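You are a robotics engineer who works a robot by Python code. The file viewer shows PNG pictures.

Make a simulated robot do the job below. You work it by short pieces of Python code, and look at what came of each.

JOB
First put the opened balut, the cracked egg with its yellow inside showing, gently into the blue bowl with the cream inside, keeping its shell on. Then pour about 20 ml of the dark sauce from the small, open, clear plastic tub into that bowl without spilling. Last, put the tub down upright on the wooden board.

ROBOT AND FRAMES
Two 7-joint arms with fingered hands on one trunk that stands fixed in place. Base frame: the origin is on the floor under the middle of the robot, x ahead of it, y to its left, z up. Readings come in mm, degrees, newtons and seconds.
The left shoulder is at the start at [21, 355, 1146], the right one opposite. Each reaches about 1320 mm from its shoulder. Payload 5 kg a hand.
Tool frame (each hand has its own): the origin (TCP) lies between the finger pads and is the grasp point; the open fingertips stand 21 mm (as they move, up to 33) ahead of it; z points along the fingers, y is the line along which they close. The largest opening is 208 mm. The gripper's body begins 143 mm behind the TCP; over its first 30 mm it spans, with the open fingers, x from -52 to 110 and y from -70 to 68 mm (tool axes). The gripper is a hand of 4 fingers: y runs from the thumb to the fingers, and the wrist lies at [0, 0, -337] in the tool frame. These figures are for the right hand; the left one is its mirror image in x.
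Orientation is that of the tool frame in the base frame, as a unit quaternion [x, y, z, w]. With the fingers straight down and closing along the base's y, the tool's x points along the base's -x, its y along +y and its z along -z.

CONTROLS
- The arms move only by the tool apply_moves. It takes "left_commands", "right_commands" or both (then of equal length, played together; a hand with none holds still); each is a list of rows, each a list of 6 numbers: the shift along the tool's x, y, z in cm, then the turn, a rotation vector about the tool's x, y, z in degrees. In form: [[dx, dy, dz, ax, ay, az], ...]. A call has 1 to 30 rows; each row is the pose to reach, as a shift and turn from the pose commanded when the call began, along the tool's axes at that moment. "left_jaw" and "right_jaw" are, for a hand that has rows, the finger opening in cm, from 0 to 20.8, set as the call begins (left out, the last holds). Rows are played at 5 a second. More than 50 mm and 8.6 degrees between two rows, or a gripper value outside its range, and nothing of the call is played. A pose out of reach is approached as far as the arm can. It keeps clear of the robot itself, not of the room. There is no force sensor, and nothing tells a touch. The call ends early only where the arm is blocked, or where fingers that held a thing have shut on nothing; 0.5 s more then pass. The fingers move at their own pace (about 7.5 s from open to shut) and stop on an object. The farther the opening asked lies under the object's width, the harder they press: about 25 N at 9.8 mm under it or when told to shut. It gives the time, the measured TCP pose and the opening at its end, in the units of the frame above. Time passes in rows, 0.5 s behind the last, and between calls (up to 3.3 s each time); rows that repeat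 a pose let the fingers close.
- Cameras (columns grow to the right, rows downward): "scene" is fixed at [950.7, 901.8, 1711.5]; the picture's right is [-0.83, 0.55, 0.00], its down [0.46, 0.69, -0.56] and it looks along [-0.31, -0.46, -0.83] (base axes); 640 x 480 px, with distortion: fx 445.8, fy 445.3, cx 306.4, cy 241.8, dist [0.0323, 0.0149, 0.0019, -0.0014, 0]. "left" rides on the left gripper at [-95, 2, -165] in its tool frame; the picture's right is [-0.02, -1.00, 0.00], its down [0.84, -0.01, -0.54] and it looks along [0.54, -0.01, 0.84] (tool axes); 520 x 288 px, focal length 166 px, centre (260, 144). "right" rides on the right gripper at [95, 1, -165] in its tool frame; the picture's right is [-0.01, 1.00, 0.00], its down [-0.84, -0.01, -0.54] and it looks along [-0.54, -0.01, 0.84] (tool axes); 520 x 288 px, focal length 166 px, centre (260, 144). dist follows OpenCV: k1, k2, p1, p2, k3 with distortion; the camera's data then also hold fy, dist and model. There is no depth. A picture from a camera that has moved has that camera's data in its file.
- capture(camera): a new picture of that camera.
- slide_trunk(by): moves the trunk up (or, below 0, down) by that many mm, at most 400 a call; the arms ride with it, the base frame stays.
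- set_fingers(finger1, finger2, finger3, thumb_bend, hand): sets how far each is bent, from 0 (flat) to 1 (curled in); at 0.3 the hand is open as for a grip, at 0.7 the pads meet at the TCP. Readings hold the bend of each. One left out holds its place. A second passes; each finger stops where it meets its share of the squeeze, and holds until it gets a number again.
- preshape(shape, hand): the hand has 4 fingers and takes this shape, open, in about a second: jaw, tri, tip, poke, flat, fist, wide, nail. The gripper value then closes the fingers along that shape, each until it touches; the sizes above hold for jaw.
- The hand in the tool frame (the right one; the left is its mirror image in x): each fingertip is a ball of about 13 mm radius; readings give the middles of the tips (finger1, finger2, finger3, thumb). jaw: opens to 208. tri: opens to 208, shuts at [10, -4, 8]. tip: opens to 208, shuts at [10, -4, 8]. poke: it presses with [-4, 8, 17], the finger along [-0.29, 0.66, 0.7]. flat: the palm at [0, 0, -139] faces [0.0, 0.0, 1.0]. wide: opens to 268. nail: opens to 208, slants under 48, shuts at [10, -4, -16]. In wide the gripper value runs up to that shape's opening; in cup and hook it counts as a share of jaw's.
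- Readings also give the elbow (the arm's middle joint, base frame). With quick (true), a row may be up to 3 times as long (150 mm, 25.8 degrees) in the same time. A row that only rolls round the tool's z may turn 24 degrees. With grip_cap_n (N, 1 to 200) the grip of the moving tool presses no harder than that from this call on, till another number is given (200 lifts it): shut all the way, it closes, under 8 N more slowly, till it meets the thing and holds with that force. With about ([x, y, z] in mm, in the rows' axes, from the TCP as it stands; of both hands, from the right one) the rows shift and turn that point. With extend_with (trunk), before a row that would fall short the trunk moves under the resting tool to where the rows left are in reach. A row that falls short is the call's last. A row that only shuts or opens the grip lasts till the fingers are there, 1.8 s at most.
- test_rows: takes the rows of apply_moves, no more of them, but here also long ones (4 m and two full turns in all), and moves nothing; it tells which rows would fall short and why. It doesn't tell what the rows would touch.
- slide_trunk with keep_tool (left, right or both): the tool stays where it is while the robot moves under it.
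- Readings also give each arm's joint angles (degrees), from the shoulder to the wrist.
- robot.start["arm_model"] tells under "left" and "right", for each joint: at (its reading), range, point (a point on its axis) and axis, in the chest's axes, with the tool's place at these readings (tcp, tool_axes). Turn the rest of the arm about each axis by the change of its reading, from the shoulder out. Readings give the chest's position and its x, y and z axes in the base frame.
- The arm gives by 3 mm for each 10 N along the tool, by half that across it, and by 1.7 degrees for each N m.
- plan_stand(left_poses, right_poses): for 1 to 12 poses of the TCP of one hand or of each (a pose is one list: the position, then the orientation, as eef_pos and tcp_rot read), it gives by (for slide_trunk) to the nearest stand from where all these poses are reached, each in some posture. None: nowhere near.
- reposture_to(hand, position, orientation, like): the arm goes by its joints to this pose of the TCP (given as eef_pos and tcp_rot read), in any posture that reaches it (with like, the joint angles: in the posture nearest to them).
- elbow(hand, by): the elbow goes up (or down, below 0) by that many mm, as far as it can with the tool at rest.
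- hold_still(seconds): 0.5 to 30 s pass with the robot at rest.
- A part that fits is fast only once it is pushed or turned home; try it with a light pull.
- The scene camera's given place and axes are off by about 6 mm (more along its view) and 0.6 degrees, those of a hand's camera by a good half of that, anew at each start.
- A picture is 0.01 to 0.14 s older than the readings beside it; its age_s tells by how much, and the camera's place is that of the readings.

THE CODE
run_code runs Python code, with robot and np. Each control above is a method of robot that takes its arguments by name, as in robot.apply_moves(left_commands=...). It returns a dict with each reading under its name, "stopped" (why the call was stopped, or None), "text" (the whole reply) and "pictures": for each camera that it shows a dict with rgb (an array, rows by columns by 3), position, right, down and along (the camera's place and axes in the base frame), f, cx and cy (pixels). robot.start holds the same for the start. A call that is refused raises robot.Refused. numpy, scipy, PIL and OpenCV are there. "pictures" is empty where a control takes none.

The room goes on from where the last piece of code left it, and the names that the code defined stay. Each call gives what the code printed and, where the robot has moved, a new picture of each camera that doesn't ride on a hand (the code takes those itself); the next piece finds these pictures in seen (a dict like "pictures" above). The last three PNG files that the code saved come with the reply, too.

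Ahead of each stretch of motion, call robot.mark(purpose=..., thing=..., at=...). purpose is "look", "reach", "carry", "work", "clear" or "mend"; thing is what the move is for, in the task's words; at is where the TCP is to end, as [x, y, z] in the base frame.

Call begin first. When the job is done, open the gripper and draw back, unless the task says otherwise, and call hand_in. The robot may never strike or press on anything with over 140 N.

Request:
begin()

```text
The code runs in /workdir/runs/start0.
clock: 0.0
left_eef_pos: [583.4, 575.5, 1070.9]
left_tcp_rot: [-0.216, 0.976, 0.0, 0.0]
left_gripper_width: 208.0
left_shape: jaw
left_bend: [0.3, 0.3, 0.3, 0.3]
left_fingertips: [[-29.4, 116.3, 8.0], [29.3, 117.5, 8.0], [28.3, -117.0, 8.2], [-28.7, -116.5, 8.3]]
left_joint angles: [-17.9, 125.9, 25.3, 104.8, -56.4, 84.6, -38.3]
left_elbow: [149.6, 760.3, 1428.3]
right_eef_pos: [674.7, -0.6, 1103.5]
right_tcp_rot: [-0.216, 0.976, 0.0, 0.0]
right_gripper_width: 208.0
right_shape: jaw
right_bend: [0.3, 0.3, 0.3, 0.3]
right_fingertips: [[28.5, 116.4, 9.3], [-29.1, 116.1, 8.9], [-28.5, -115.8, 9.3], [29.2, -117.4, 7.9]]
right_joint angles: [115.4, 11.7, -91.4, 79.6, -66.3, 98.0, 134.4]
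right_elbow: [476.8, -422.3, 1362.5]
trunk travel left (down, up): [-523.0, 98.0]
chest position: [0.6, 0.0, 1145.1]
chest axes: [[1.0, 0.0, -0.0029], [0.0, 1.0, 0.0], [0.0029, 0.0, 1.0]]
at 0 s; pictures: scene
```

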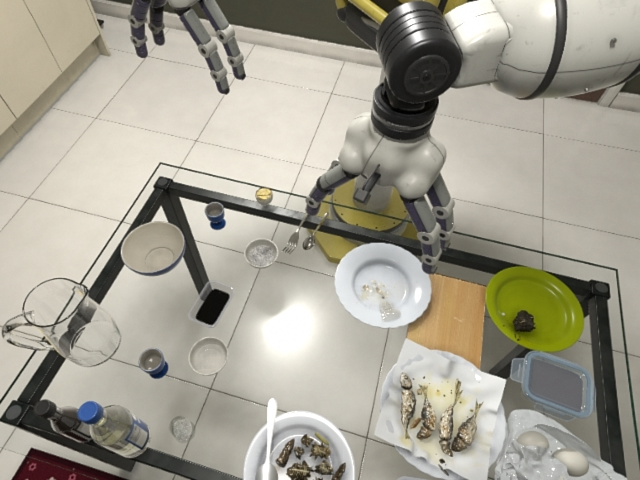

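```python
from PIL import Image
import cv2, json
print(robot.start.keys())
print(robot.start['pictures'].keys())
P={}
for c in ['scene','left','right']:
    r=robot.capture(camera=c)
    p=r['pictures'][c]; P[c]=p
    print(c,{k:v for k,v in p.items() if k!='rgb'})
    im=Image.fromarray(p['rgb']); s=2 if c=='scene' else 3
    im.resize((im.width*s,im.height*s),Image.LANCZOS).save(f'{c}0.png')
print(robot.start['arm_model'])
```

```text
dict_keys(['stopped', 'text', 'clock', 'left_eef_pos', 'left_tcp_rot', 'left_gripper_width', 'left_shape', 'left_bend', 'left_fingertips', 'left_joint angles', 'left_elbow', 'right_eef_pos', 'right_tcp_rot', 'right_gripper_width', 'right_shape', 'right_bend', 'right_fingertips', 'right_joint angles', 'right_elbow', 'trunk travel left (down, up)', 'chest position', 'chest axes', 'pictures', 'arm_model'])
dict_keys(['scene', 'right', 'left'])
scene {'position': array([ 950.7,  901.8, 1711.5]), 'right': array([-0.8335,  0.5525,  0.    ]), 'down': array([ 0.4596,  0.6933, -0.5551]), 'along': array([-0.3067, -0.4626, -0.8318]), 'f': 445.8, 'cx': 306.4, 'cy': 241.8, 'fy': 445.3, 'dist': array([ 0.0323,  0.0149,  0.0019, -0.0014,  0.    ]), 'model': 'radial', 'age_s': 0.034}
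left {'position': array([ 668.6,  617.3, 1235.7]), 'right': array([ 0.4335, -0.9012, -0.    ]), 'down': array([-0.7593, -0.3652,  0.5386]), 'along': array([-0.4853, -0.2335, -0.8425]), 'f': 165.9, 'cx': 260.0, 'cy': 144.0, 'age_s': 0.029}
right {'position': array([ 587.3,  -38.6, 1268.8]), 'right': array([-0.4083,  0.9129, -0.001 ]), 'down': array([0.7688, 0.3444, 0.5388]), 'along': array([ 0.4922,  0.2193, -0.8424]), 'f': 165.9, 'cx': 260.0, 'cy': 144.0, 'age_s': 0.026}
{'left': {'at': [-17.9, 125.85, 25.32, 104.75, -56.4, 84.59, -38.28], 'range': [[-66.0, 170.0], [-23.0, 147.0], [-147.0, 147.0], [2.0, 144.0], [-164.0, 164.0], [-115.0, 115.0], [-172.0, 172.0]], 'point': [[20.0, 268.6, 0.0], [20.0, 355.3, 0.0], [47.6, 479.2, 85.2], [147.7, 759.1, 285.9], [297.2, 718.3, 292.7], [581.5, 574.8, 263.4], [581.7, 574.8, 208.4]], 'axis': [[0.0, -1.0, 0.0], [0.9516, 0.0, -0.3074], [-0.18, -0.8105, -0.5573], [0.1818, 0.5294, -0.8287], [-0.889, 0.4487, 0.0916], [0.4507, 0.8927, 0.0013], [-0.003, 0.0001, 1.0]], 'slides': [False, False, False, False, False, False, False], 'tcp': [582.5, 574.8, -73.8], 'tool_axes': [[-0.9068, -0.4215, -0.0027], [-0.4215, 0.9068, -0.0013], [0.003, -0.0001, -1.0]]}, 'right': {'at': [115.37, 11.68, -91.35, 79.61, -66.27, 97.98, 134.42], 'range': [[-66.0, 170.0], [-23.0, 147.0], [-147.0, 147.0], [2.0, 144.0], [-164.0, 164.0], [-115.0, 115.0], [-172.0, 172.0]], 'point': [[20.0, -268.6, 0.0], [20.0, -355.3, 0.0], [155.3, -386.2, 64.2], [478.1, -422.1, 216.3], [561.8, -296.6, 252.2], [673.5, -0.2, 297.0], [673.7, -0.2, 242.0]], 'axis': [[0.0, -1.0, 0.0], [0.4285, 0.0, -0.9035], [0.8848, -0.2024, 0.4196], [-0.4241, 0.0231, 0.9053], [0.3493, 0.9265, 0.14], [-0.9356, 0.3531, -0.0027], [0.0029, 0.0001, -1.0]], 'slides': [False, False, False, False, False, False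, False], 'tcp': [674.5, -0.2, -40.1], 'tool_axes': [[-0.907, -0.4211, -0.0027], [-0.4211, 0.907, -0.0011], [0.0029, 0.0001, -1.0]]}}
at 0 s; pictures: scene0.png, left0.png, right0.png
```

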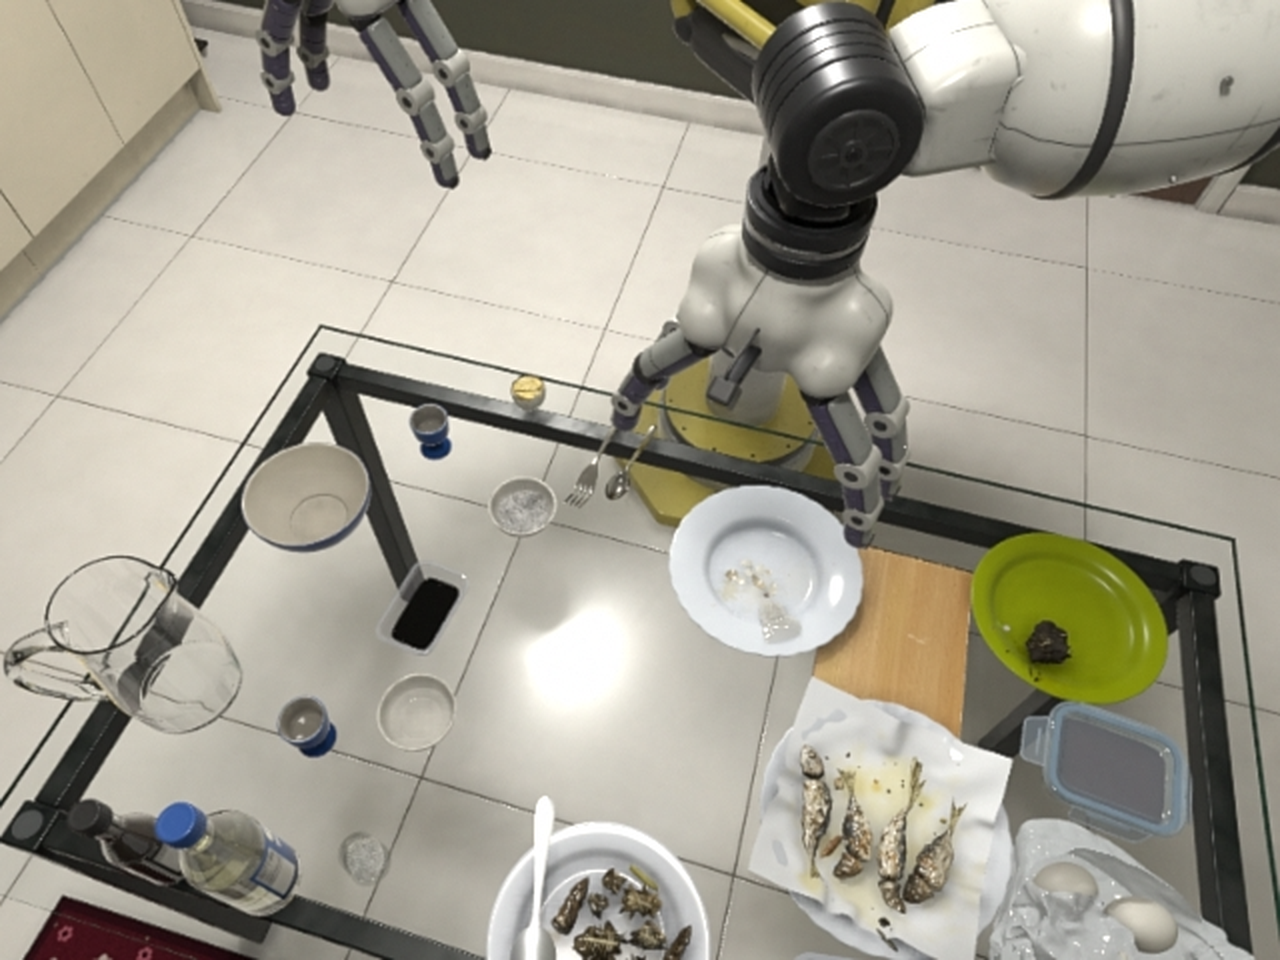

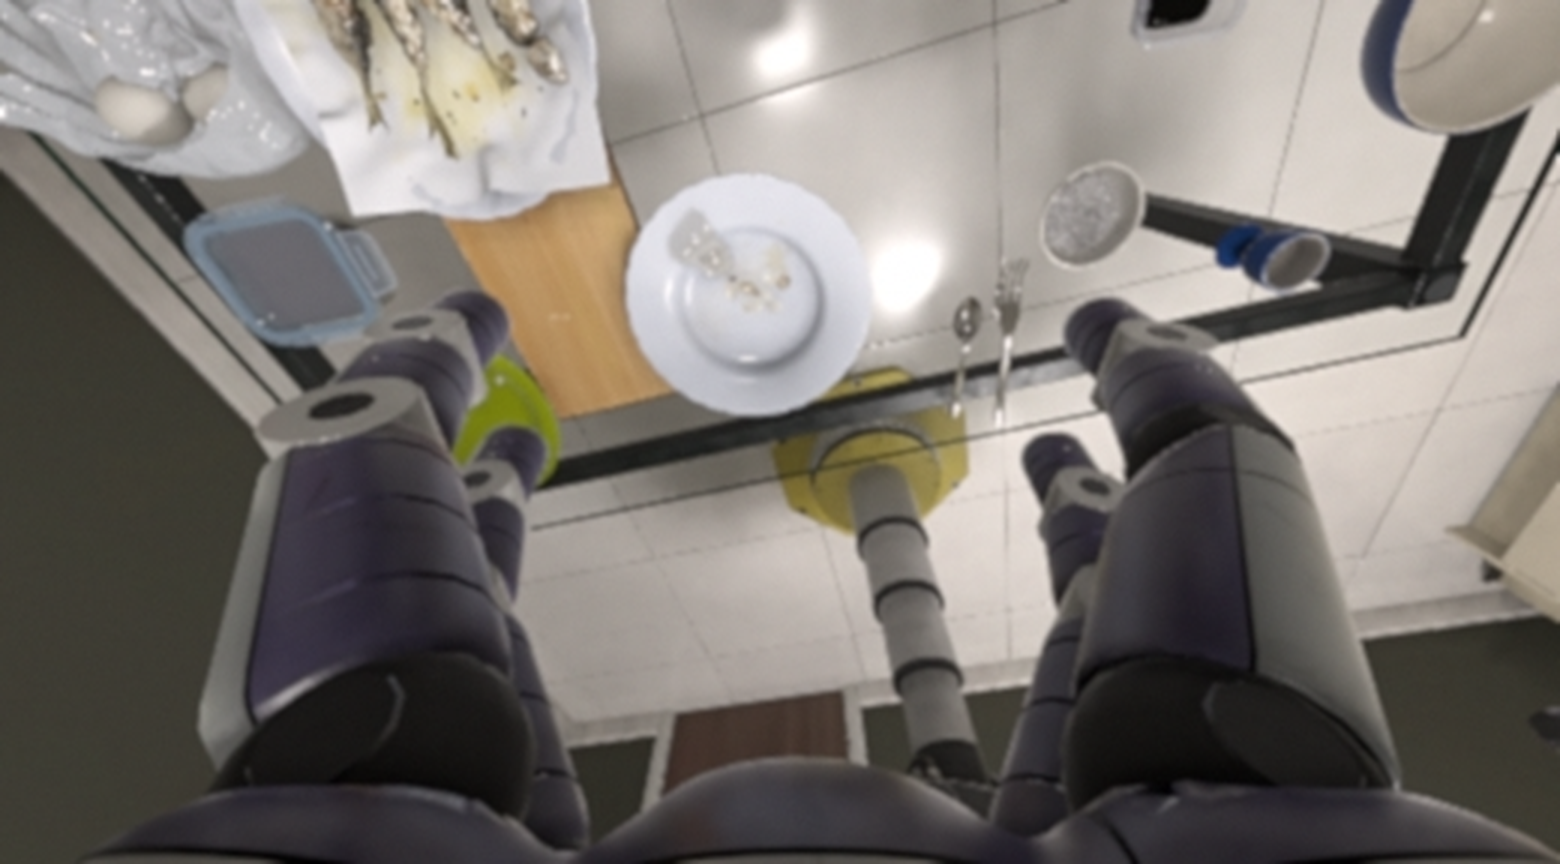

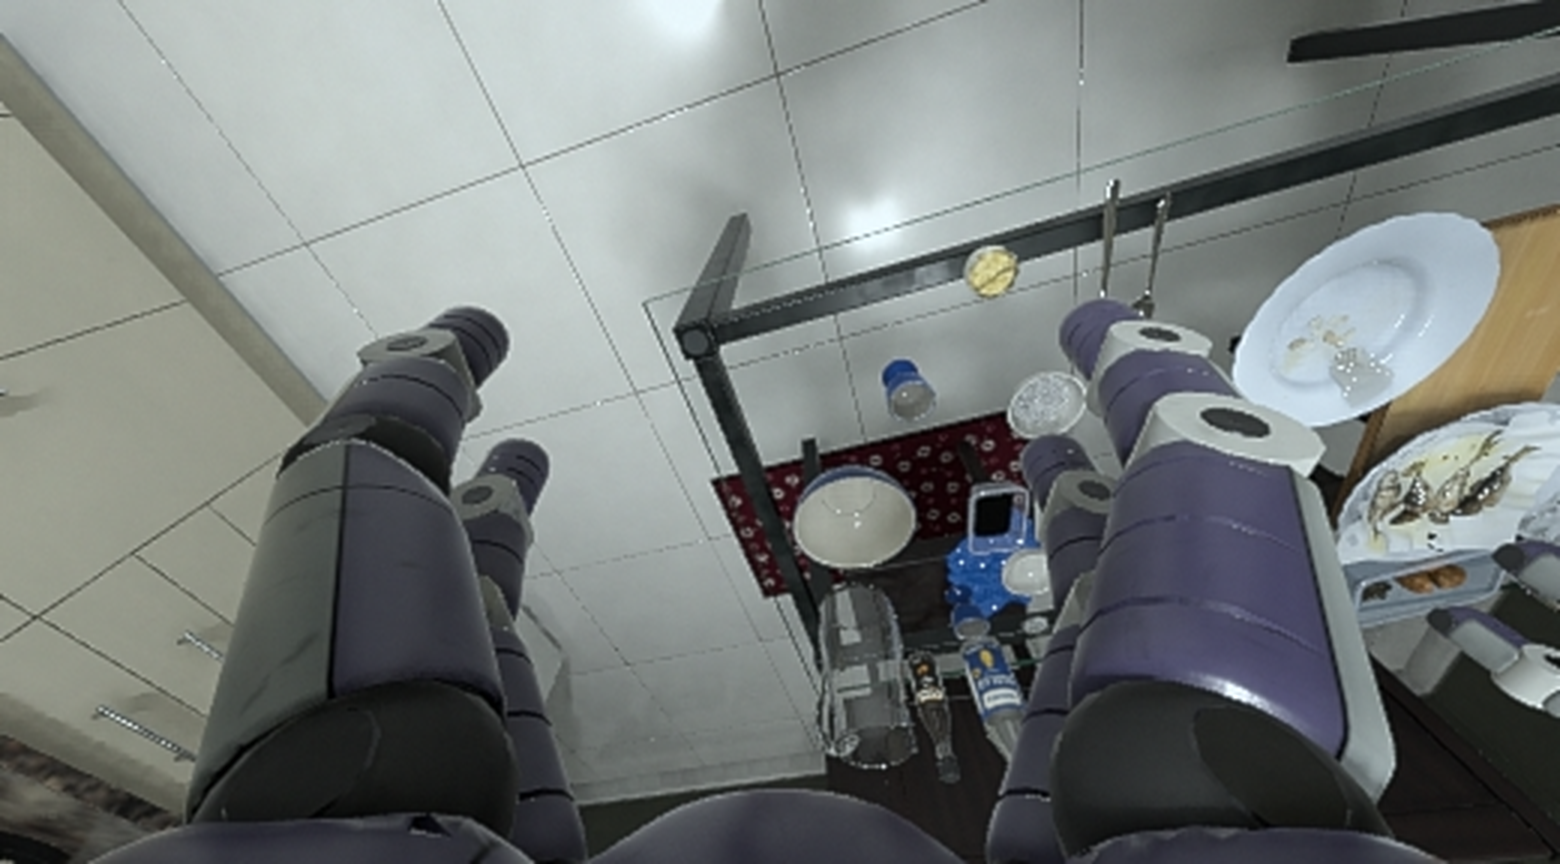

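```python
from scipy.spatial.transform import Rotation as Rot, Slerp
np.set_printoptions(precision=2,suppress=True,linewidth=160)
def ray(p,u,v):
    if 'dist' in p:
        K=np.array([[p['f'],0,p['cx']],[0,p.get('fy',p['f']),p['cy']],[0,0,1]])
        x,y=cv2.undistortPoints(np.array([[[u,v]]],float),K,np.array(p['dist'],float))[0,0]
    else:
        x=(u-p['cx'])/p['f'];y=(v-p['cy'])/p['f']
    d=x*np.array(p['right'])+y*np.array(p['down'])+np.array(p['along'])
    return np.array(p['position'],float),d/np.linalg.norm(d)
def proj(p,X):
    X=np.atleast_2d(np.array(X,float))-p['position']
    c=np.stack([X@p['right'],X@p['down'],X@p['along']],1)
    x=c[:,0]/c[:,2];y=c[:,1]/c[:,2]
    if 'dist' in p:
        k1,k2,p1,p2,k3=p['dist'];r2=x*x+y*y;g=1+k1*r2+k2*r2**2+k3*r2**3
        x,y=x*g+2*p1*x*y+p2*(r2+2*x*x),y*g+p1*(r2+2*y*y)+2*p2*x*y
    return np.stack([p['cx']+p['f']*x,p['cy']+p.get('fy',p['f'])*y],1)
def onz(p,u,v,z):
    o,d=ray(p,u,v);return o+d*(z-o[2])/d[2]
def tri(obs):
    A=np.zeros((3,3));b=np.zeros(3);rs=[ray(*o) for o in obs]
    for o,d in rs:
        M=np.eye(3)-np.outer(d,d);A+=M;b+=M@o
    X=np.linalg.solve(A,b)
    return X,[round(float(np.linalg.norm(np.cross(X-o,d))),1) for o,d in rs]
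from PIL import ImageDraw
def crop(p,u0,v0,u1,v1,s,name=None,grid=10,curves=None,gamma=1):
    a=p['rgb'][v0:v1,u0:u1]
    if gamma!=1: a=(255*(a/255.)**gamma).astype(np.uint8)
    im=Image.fromarray(a).resize((a.shape[1]*s,a.shape[0]*s),Image.BICUBIC)
    d=ImageDraw.Draw(im)
    if grid:
        for u in range((u0//grid+1)*grid,u1,grid):
            x=(u-u0+.5)*s; d.line([(x,0),(x,8)],fill=(255,0,0)); d.text((x+2,8),str(u),fill=(255,0,0))
            for v in range((v0//grid+1)*grid,v1,grid):
                y=(v-v0+.5)*s; d.ellipse([x-1,y-1,x+1,y+1],fill=(255,0,0))
        for v in range((v0//grid+1)*grid,v1,grid):
            y=(v-v0+.5)*s; d.line([(0,y),(8,y)],fill=(255,0,0)); d.text((10,y-5),str(v),fill=(255,0,0))
    if curves:
        for C in curves:
            q=proj(p,C); pts=[((a-u0+.5)*s,(b-v0+.5)*s) for a,b in q]
            if len(pts)==1: d.ellipse([pts[0][0]-3,pts[0][1]-3,pts[0][0]+3,pts[0][1]+3],fill=(0,255,0))
            else: d.line(pts,fill=(0,255,0),width=1)
    if name: im.save(name)
    return im
S,L,R=P['scene'],P['left'],P['right']
print('glass corner',tri([(S,160,162.5),(R,644/3,302/3),(L,1462/3,337/3)]))
print('cap',tri([(S,163,183),(R,697/3,341/3),(L,1436/3,285/3)]))
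print('egg',tri([(S,264,194),(R,992/3,271/3)]))
print('eggcup',tri([(S,214,209.5),(R,911/3,398/3),(L,1296/3,260/3)]))
print('salt',tri([(S,261,253),(R,1047/3,404/3),(L,1092/3,214/3)]))
print('bowl',tri([(S,153,248),(R,854/3,521/3)]))
print('sauce',tri([(S,213,306.5),(R,993/3,516/3)]))
print('forkend',tri([(L,1000/3,422/3),(R,1115/3,182/3)]))
print('spoonend',tri([(S,326.5,213.5),(L,956/3,413/3),(R,1165/3,196/3)]))
crop(S,190,170,300,280,9,'a.png')
crop(S,110,210,250,340,8,'b.png')
crop(R,250,60,380,200,8,'c.png')
```

```text
glass corner (array([ 799.09, -101.76,  750.46]), [0.5, 0.7, 0.6])
cap (array([822.83, -35.81, 738.27]), [1.0, 1.2, 0.5])
egg (array([619.89, 196.49, 787.7 ]), [0.3, 0.3])
eggcup (array([760.71, 188.41, 811.58]), [0.7, 0.7, 1.3])
salt (array([717.97, 348.09, 778.89]), [1.0, 1.7, 1.5])
bowl (array([934.29, 215.26, 814.02]), [0.2, 0.2])
sauce (array([883.62, 406.92, 767.93]), [1.6, 1.6])
forkend (array([510.66, 265.72, 755.37]), [1.2, 1.2])
spoonend (array([499.63, 319.07, 752.82]), [2.6, 2.5, 0.7])
at 0 s; pictures: a.png, b.png, c.png
```

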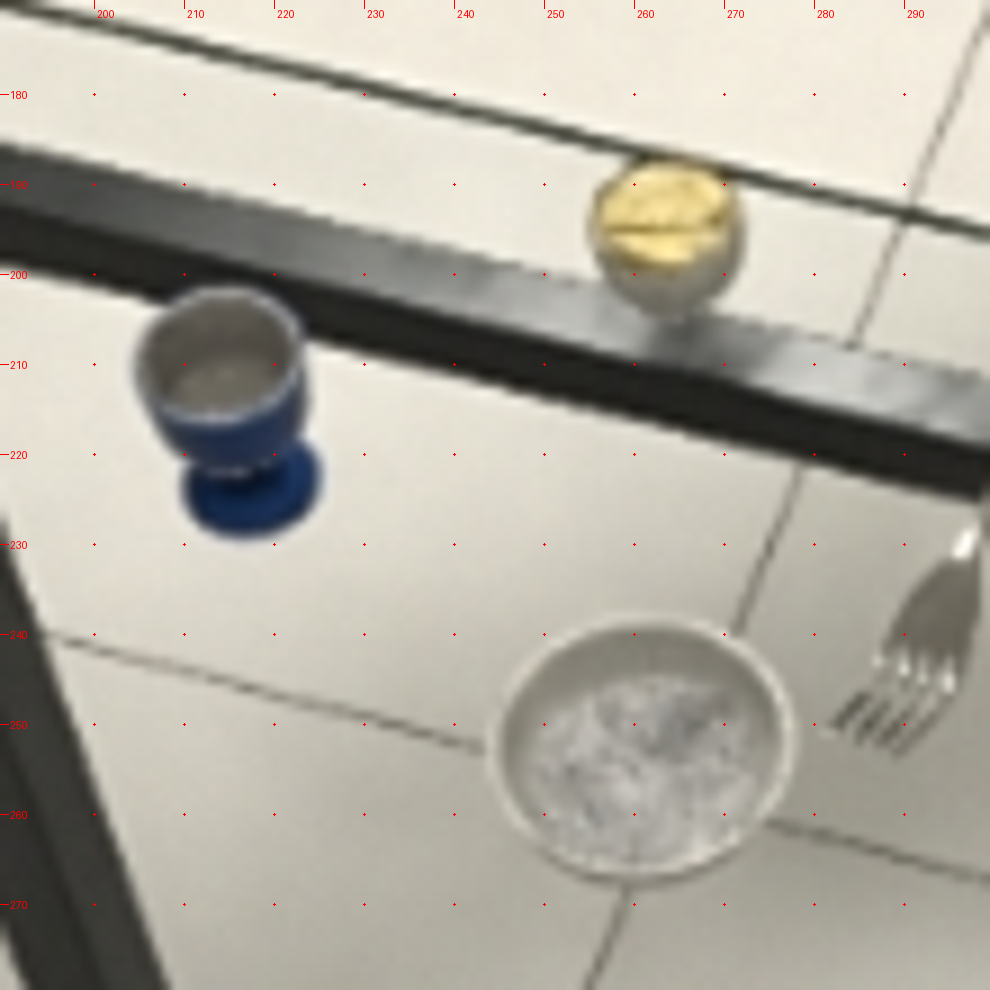

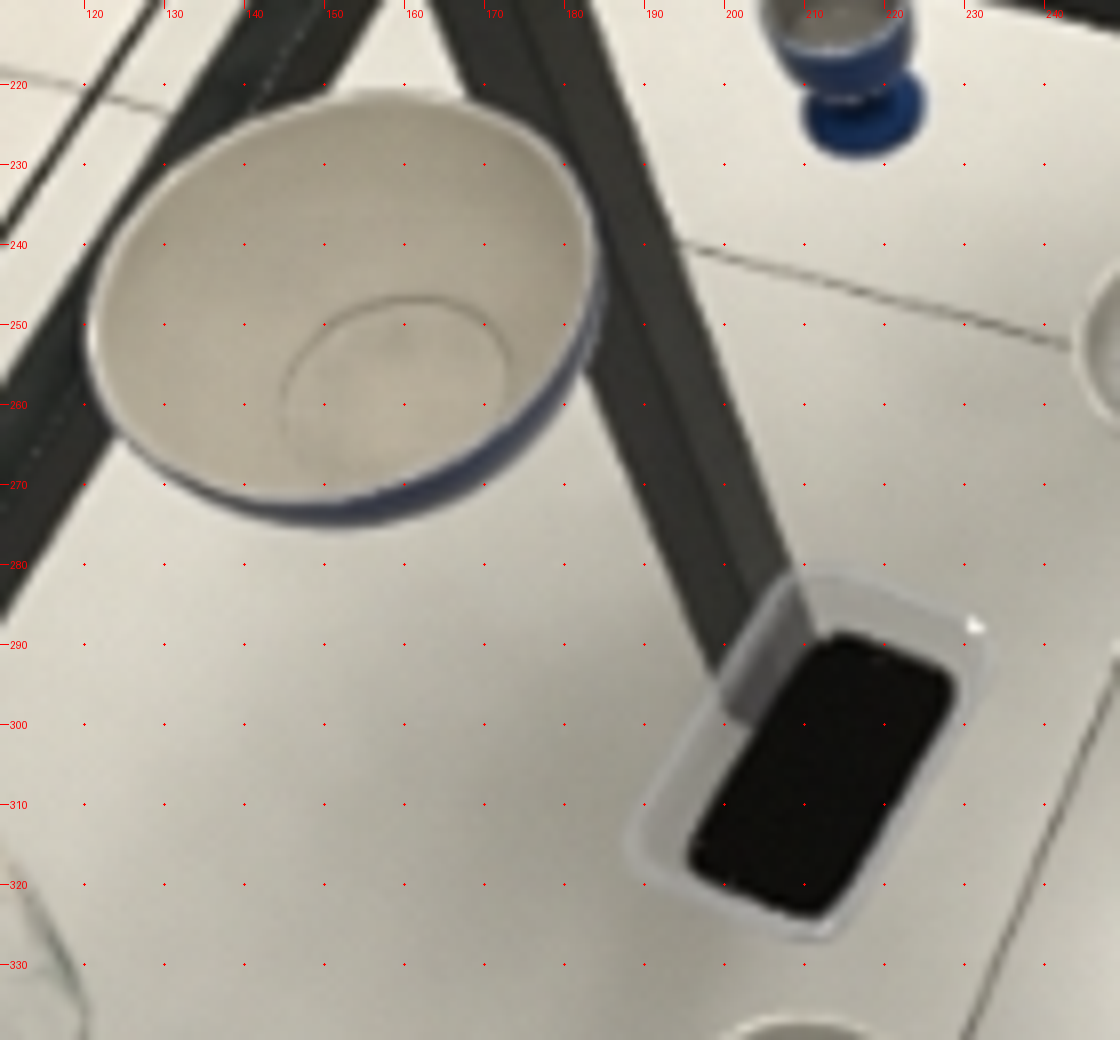

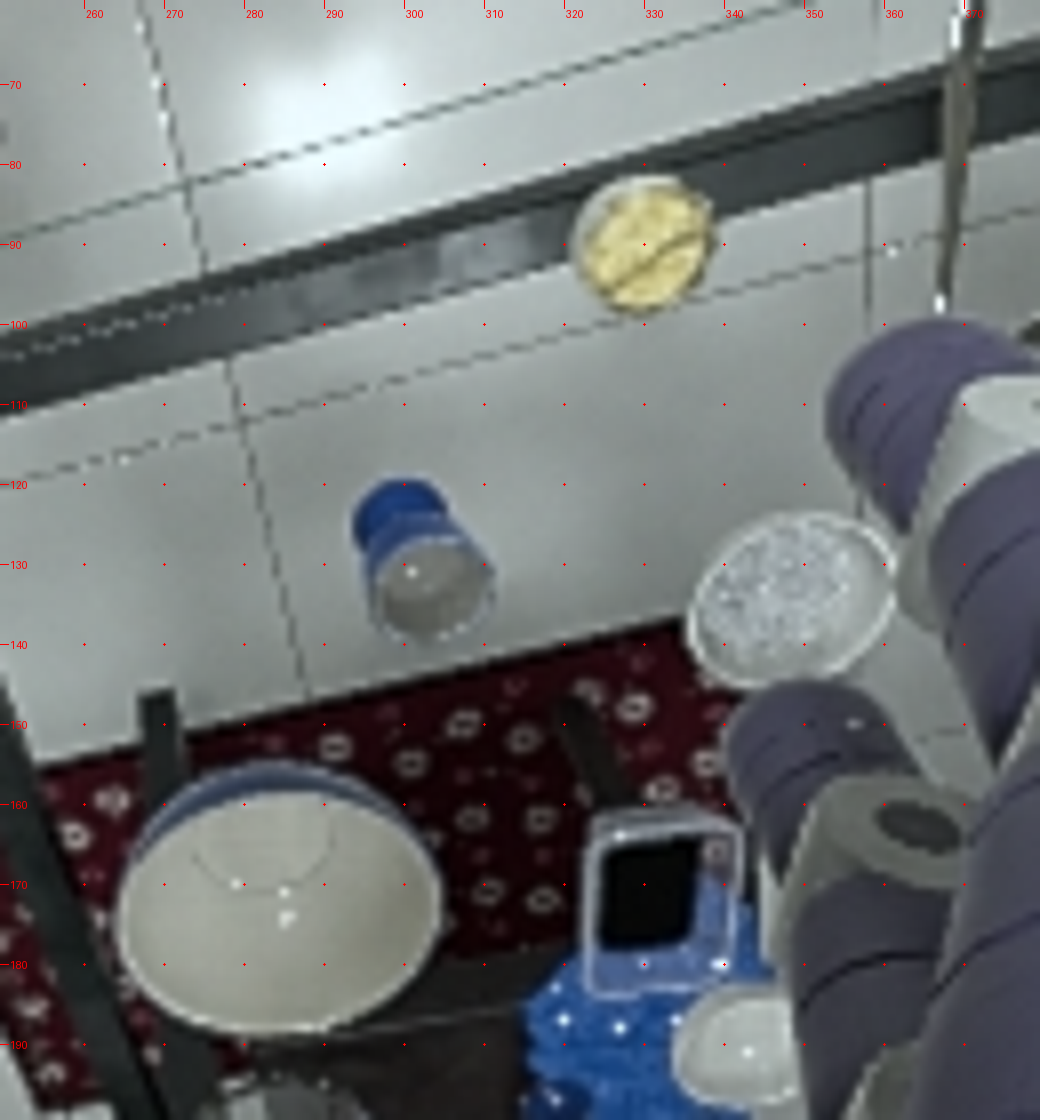

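```python
def avg(c,n=6):
    ps=[robot.capture(camera=c)['pictures'][c] for i in range(n)]
    p=dict(ps[-1]); p['rgb']=np.mean([q['rgb'].astype(float) for q in ps],0).round().astype(np.uint8); return p
S,L,R=avg('scene'),avg('left'),avg('right')
S0,L0,R0=S,L,R
def topview(p,z,x0,x1,y0,y1,s=1,name=None):
    # picture: x up, y left
    xs=np.arange(x1,x0,-1/s);ys=np.arange(y1,y0,-1/s)
    X,Y=np.meshgrid(xs,ys,indexing='ij')
    q=proj(p,np.stack([X.ravel(),Y.ravel(),np.full(X.size,z)],1)).astype(np.float32)
    a=cv2.remap(p['rgb'],q[:,0].reshape(X.shape),q[:,1].reshape(X.shape),cv2.INTER_CUBIC)
    im=Image.fromarray(a);d=ImageDraw.Draw(im)
    g=100 if s<2 else (50 if s<4 else 10)
    for x in range(int(np.ceil(x0/g)*g),x1,g):
        d.text((2,(x1-x)*s),f'x{x}',fill=(255,0,0))
        for y in range(int(np.ceil(y0/g)*g),y1,g):
            u,v=(y1-y)*s,(x1-x)*s; d.ellipse([u-1.5,v-1.5,u+1.5,v+1.5],fill=(255,0,0))
    for y in range(int(np.ceil(y0/g)*g),y1,g): d.text(((y1-y)*s,2),f'y{y}',fill=(255,0,0))
    if name: im.save(name)
    return im
topview(S,752,100,1350,-150,1150,1,'a.png')
crop(S,175,265,250,340,14,'b.png',grid=5)
crop(R,312,150,355,195,22,'c.png',grid=5)
```

```text
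at 0 s; pictures: a.png, b.png, c.png
```

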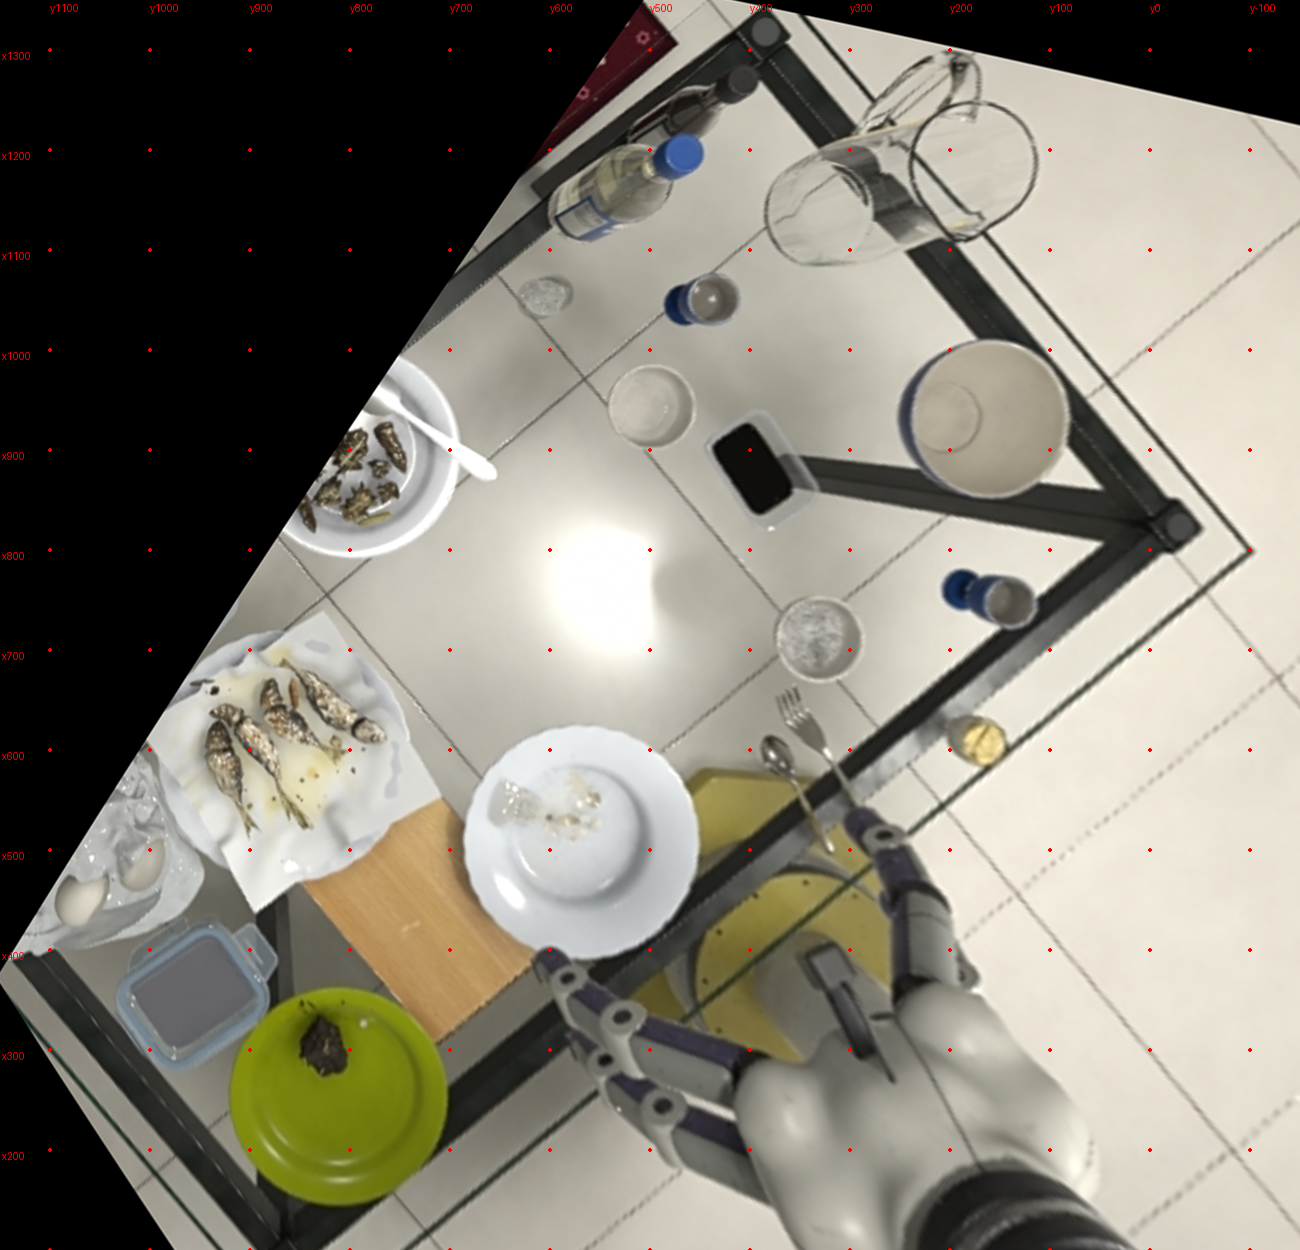

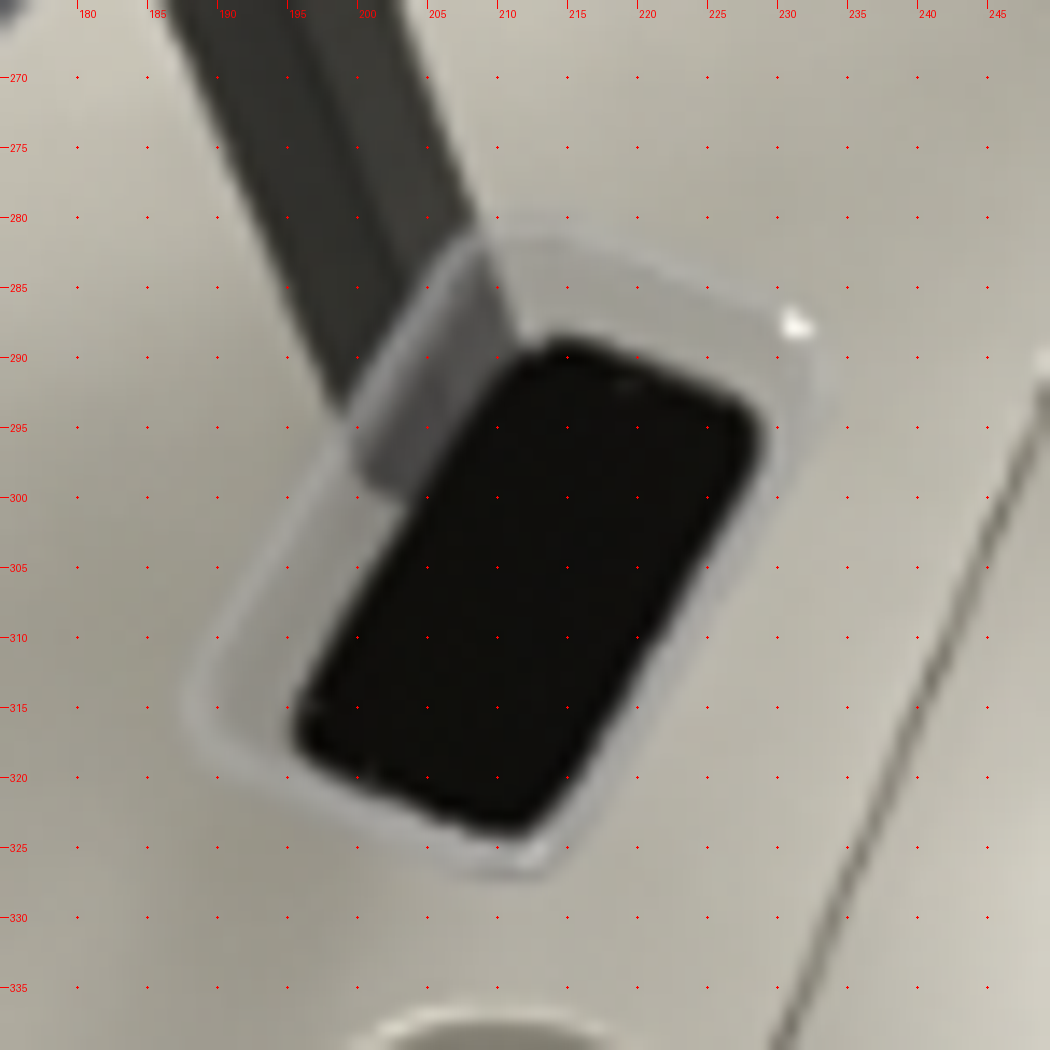

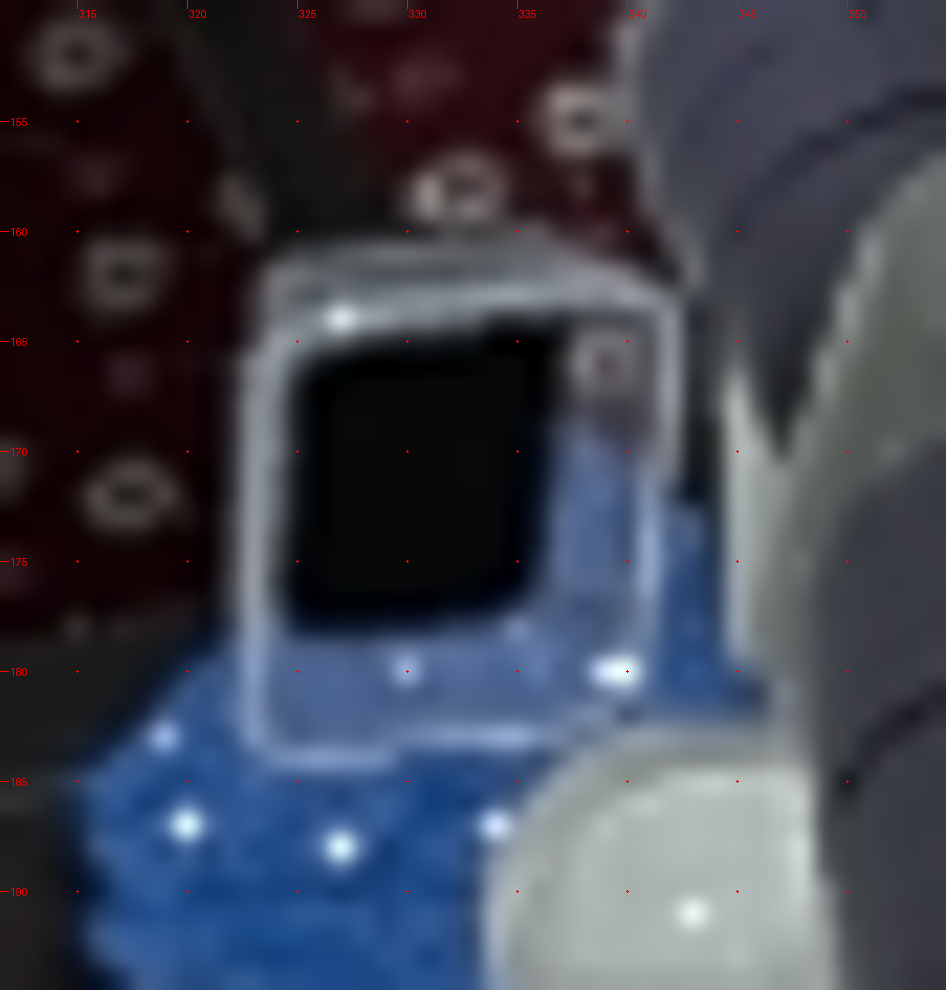

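```python
from scipy.optimize import least_squares
def rrect(cx,cy,z,a,l,w,r,n=8):
    pts=[]
    for k,(sx,sy) in enumerate([(1,1),(-1,1),(-1,-1),(1,-1)]):
        for t in np.linspace(k*np.pi/2,(k+1)*np.pi/2,n):
            pts.append([sx*(l/2-r)+r*np.cos(t),sy*(w/2-r)+r*np.sin(t)])
    pts.append(pts[0]);pts=np.array(pts);c,s=np.cos(np.radians(a)),np.sin(np.radians(a))
    return np.stack([cx+c*pts[:,0]-s*pts[:,1],cy+s*pts[:,0]+c*pts[:,1],np.full(len(pts),z)],1)
def sd_rr(X,cx,cy,a,l,w,r):
    c,s=np.cos(np.radians(a)),np.sin(np.radians(a))
    u=c*(X[0]-cx)+s*(X[1]-cy);v=-s*(X[0]-cx)+c*(X[1]-cy)
    q=np.array([abs(u)-l/2+r,abs(v)-w/2+r]);return np.linalg.norm(np.maximum(q,0))+min(q.max(),0)-r
def circ(cx,cy,z,r,n=60):
    t=np.linspace(0,2*np.pi,n);return np.stack([cx+r*np.cos(t),cy+r*np.sin(t),np.full(n,z)],1)
sp=[(207.5,280.5),(199,293.5),(189,309),(216,280),(222,283),(230,286.3),(233.7,295.5),(226,308),(216.5,324.3),(192,321),(200,324.3),(208,327.2),(187.3,314),(212,327.5),(234.3,291),(212,279.3)]
rp=[(323.3,168),(323,180),(328,163.7),(337,162.7),(342,166),(341,176),(326,184),(335,183)]
def res(x):
    cx,cy,z,a,l,w,r=x
    return [sd_rr(onz(S,u,v,z),cx,cy,a,l,w,r) for u,v in sp]+[sd_rr(onz(R,u,v,z),cx,cy,a,l,w,r)+2 for u,v in rp]
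f=least_squares(res,[884,407,790,30,100,70,10]);print('rim',f.x,f.fun);tubrim=f.x
sp2=[(205,296),(200,305.5),(197,311),(218,289.5),(224,291.8),(227,301),(221,311.5),(216,320),(200,321),(205,323),(195.3,317),(229,295),(211,324.5),(214,288.5)]
rp2=[(336.7,168),(336.3,174),(327,178.3),(333,177.8),(324.5,172)]
def res(x):
    cx,cy,z,a,l,w,r=x
    return [sd_rr(onz(S,u,v,z),cx,cy,a,l,w,r) for u,v in sp2]+[sd_rr(onz(R,u,v,z),cx,cy,a,l,w,r) for u,v in rp2]
f=least_squares(res,[884,407,770,30,80,50,10]);print('sauce',f.x,f.fun)
bs=[(157,220.5),(140,224.3),(127,234),(120,250),(124,263.5),(145,272),(165,268.3),(178,257),(184,241),(178,227)]
br=[(264,175),(267,166),(284,158.5),(297,162),(304.7,173),(298,184),(283,189),(270,185)]
bl=[(1395/3,65/3),(1410/3,115/3),(1455/3,134/3),(1520/3,110/3),(1412/3,3/3)]
def res(x):
    return [np.linalg.norm(onz(p,u,v,x[2])[:2]-x[:2])-x[3] for p,pp in [(S,bs),(R,br),(L,bl)] for u,v in pp]
f=least_squares(res,[934,215,814,75]);print('bowl',f.x,f.fun);bowl=f.x
bs=[(160,246.5),(150,249.5),(144.5,259),(147,267),(173.3,255),(170,249.5)]
br=[(273.5,166),(278,170),(283,171),(288,169),(291.3,164)]
bl=[(1400/3,69/3),(1440/3,55/3),(1475/3,20/3)]
f=least_squares(res,[934,215,760,35]);print('bowl bottom',f.x,f.fun)
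print('board corner',tri([(S,486,286.5),(L,558/3,418/3)]))
crop(S,395,255,505,380,9,'a.png')
crop(L,135,40,245,150,9,'b.png')
crop(R,318,78,342,102,36,'c.png',grid=5)
```

```text
rim [882.54 404.03 781.61  33.8  111.22  74.99  16.17] [ 1.11  0.09  0.91  0.76 -0.91 -1.47  1.52  0.26 -0.06 -0.13 -0.05 -0.68 -1.01  0.25 -0.68  0.4  -0.12 -1.09  0.9   0.17 -1.06 -0.14  0.36  0.66]
sauce [882.82 402.81 763.28  34.37  85.69  51.21  11.24] [ 2.42  1.    0.42  0.06 -0.06  0.46  0.21 -0.29  0.63  0.69 -0.66  0.66  0.37 -0.48 -0.78 -0.25 -1.35  0.16 -3.2 ]
bowl [933.55 212.43 820.53  74.05] [ 0.05  0.91  0.38 -0.5  -0.22 -1.67  1.1  -0.46  0.32  1.35 -0.39  1.31 -0.34 -3.75 -0.47 -0.32  1.34 -0.71  0.75 -0.5   1.44 -1.86  2.25]
bowl bottom [933.66 212.01 761.95  34.96] [ 0.41  2.52 -0.08 -0.32  0.54 -0.06  0.56 -1.25  0.81 -0.12  0.22 -0.84 -1.14 -1.22]
board corner (array([308.97, 716.47, 761.03]), [3.4, 3.4])
at 0 s; pictures: a.png, b.png, c.png
```

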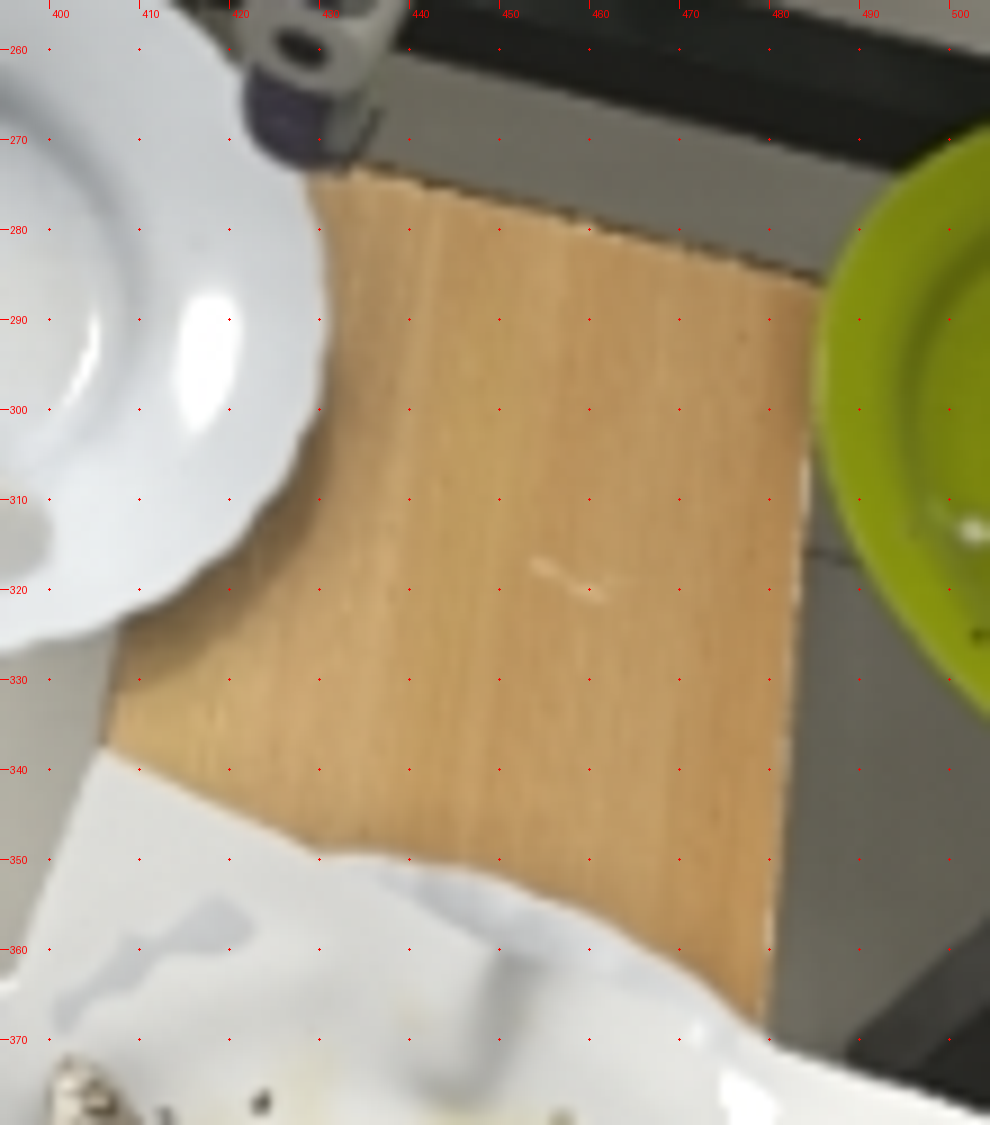

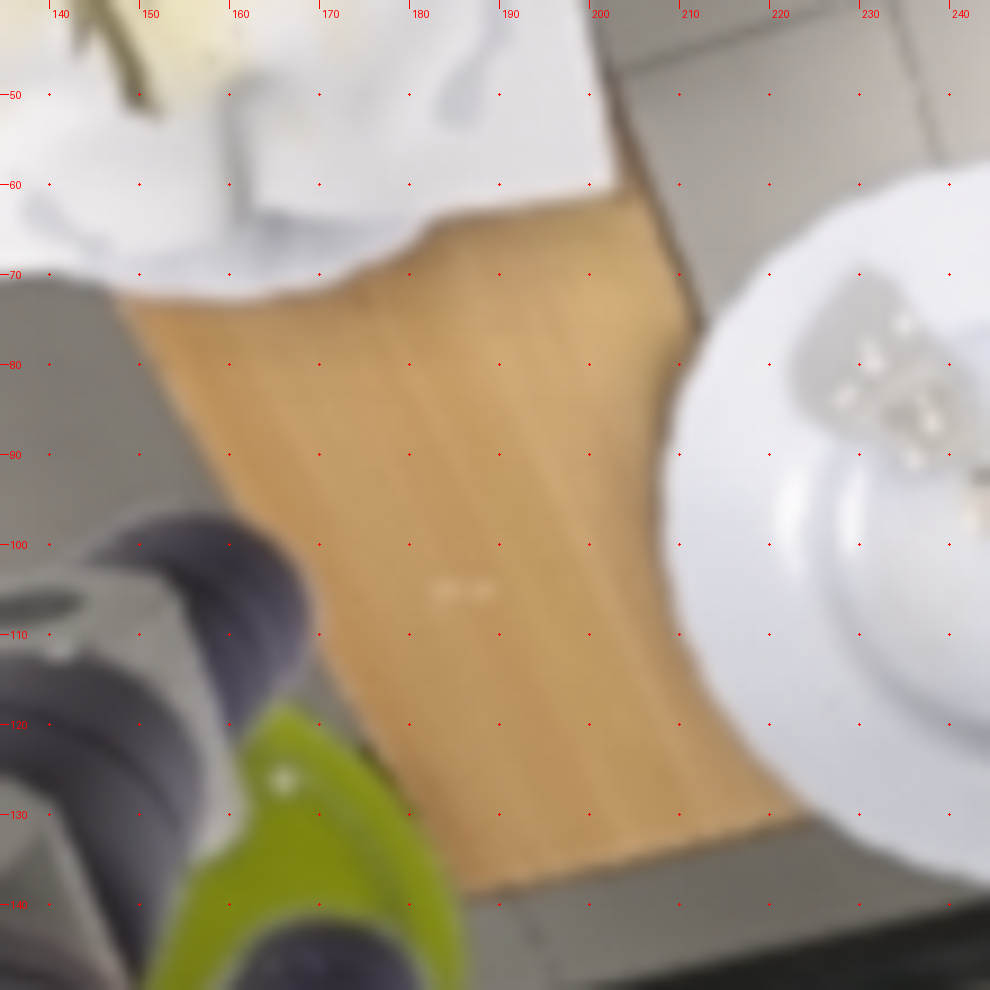

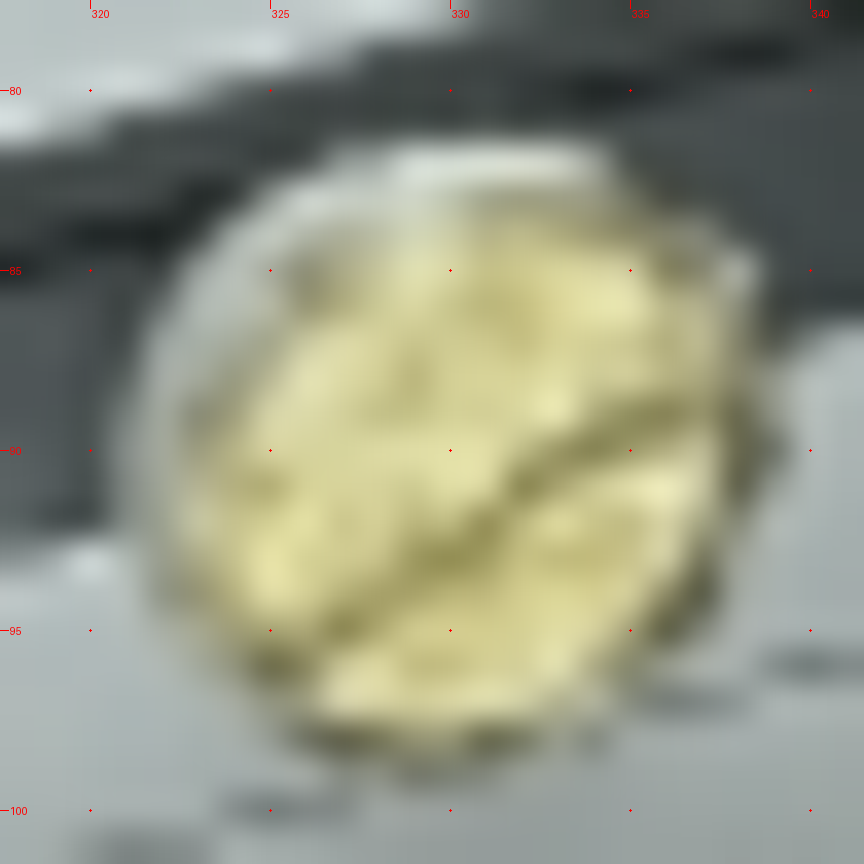

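```python
st=robot.start
cmd={h:(np.array(st[h+'_eef_pos'],float),Rot.from_quat(st[h+'_tcp_rot'])) for h in ['left','right']}
def down(yaw):  # fingers down; tool x = -(cos yaw, sin yaw)
    return Rot.from_euler('z',yaw,degrees=True)*Rot.from_quat([0,1,0,0])
print((cmd['left'][1]*down(0).inv()).as_rotvec(degrees=True))
def rows_for(h,poses):
    p0,R0_=cmd[h]
    return [list(map(float,np.r_[R0_.inv().apply(np.array(p)-p0)/10,(R0_.inv()*r).as_rotvec(degrees=True)])) for p,r in poses]
def ease(n):
    t=np.arange(1,n+1)/n; return (1-np.cos(np.pi*t))/2
def bez(pts,s):
    pts=[np.array(p,float) for p in pts]
    while len(pts)>1: pts=[(1-s)*a+s*b for a,b in zip(pts[:-1],pts[1:])]
    return pts[0]
def path(h,pts,r1,n,start=None):
    p0,r0=start or cmd[h]; sl=Slerp([0,1],Rot.concatenate([r0,r1]))
    return [(bez([p0]+list(pts),s),sl(min(s,1))) for s in ease(n)]
last=None
def show(r,hs=('left',)):
    print('t',r['clock'],'stopped',r['stopped'])
    for h in hs:
        e=(Rot.from_quat(r[h+'_tcp_rot'])*cmd[h][1].inv()).as_rotvec(degrees=True)
        print(h,'pos',r[h+'_eef_pos'],'cmd',cmd[h][0],'roterr',e,'w',r[h+'_gripper_width'],'\n tips',r[h+'_fingertips'],'bend',r[h+'_bend'],'\n q',r[h+'_joint angles'],'elbow',r[h+'_elbow'],'chest',r['chest position'])
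def go(left=None,right=None,**kw):
    global last
    a={}
    if left: a['left_commands']=rows_for('left',left)
    if right: a['right_commands']=rows_for('right',right)
    r=robot.apply_moves(**a,**kw); last=r
    if left: cmd['left']=(np.array(left[-1][0],float),left[-1][1])
    if right: cmd['right']=(np.array(right[-1][0],float),right[-1][1])
    show(r,[h for h,x in (('left',left),('right',right)) if x])
    if r['stopped']: print(r['text'])
    return r
def tilt(yaw,th): return down(yaw)*Rot.from_euler('y',-th,degrees=True)
print(tilt(70,45).as_matrix())
seq=[([620,195,880],down(30)),([620,195,783],down(30)),([620,195,900],down(30)),([934,212,900],down(30)),([934,212,795],down(30)),([934,212,900],down(30)),([883,404,880],down(34)),([883,404,775],down(34)),([883,404,880],down(34)),([960,285,880],down(70)),([955,270,880],tilt(70,50)),([960,285,890],down(70)),([425,745,890],down(40)),([425,745,785],down(40))]
print(robot.test_rows(left_commands=rows_for('left',seq),right_commands=rows_for('right',[([710,-180,1100],down(50))]*len(seq)))['text'])
print(robot.test_rows(right_commands=rows_for('right',[([934,212,900],down(25)),([934,212,795],down(25))]))['text'])
```

```text
[ 0.    0.   24.96]
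[[-0.24 -0.94  0.24]
 [-0.66  0.34  0.66]
 [-0.71  0.   -0.71]]
left hand would fall short: row 2, 4, 5, 6, 7, 8, 9, 10, 11, 12, 13 (row 2: joint 1, 2 at its end (1 is at the shoulder); short by 37.0 mm and 0.0 degrees; another posture of the arm reaches the last pose; with extend_with the robot looks for a place from which the rows are in reach)
left fingertips at the last pose, as now bent (base frame): [[372.0, 853.0, 776.0], [327.0, 815.0, 776.0], [478.0, 636.0, 776.0], [522.0, 673.0, 776.0]]
right fingertips at the last pose, as now bent (base frame): [[603.0, -127.0, 1091.0], [640.0, -83.0, 1091.0], [818.0, -232.0, 1091.0], [781.0, -277.0, 1092.0]]
right hand would fall short: row 1, 2 (row 1: the arm would meet the robot's body; short by 151.0 mm and 0.0 degrees; no clear posture reaches the last pose from here; it does with the tool turned by [13.0, -27.0, 0.0] degrees about the base axes; with extend_with the robot looks for a place from which the rows are in reach)
right fingertips at the last pose, as now bent (base frame): [[859.0, 305.0, 786.0], [912.0, 330.0, 786.0], [1010.0, 119.0, 786.0], [958.0, 94.0, 787.0]]
at 0 s; pictures: scene
```

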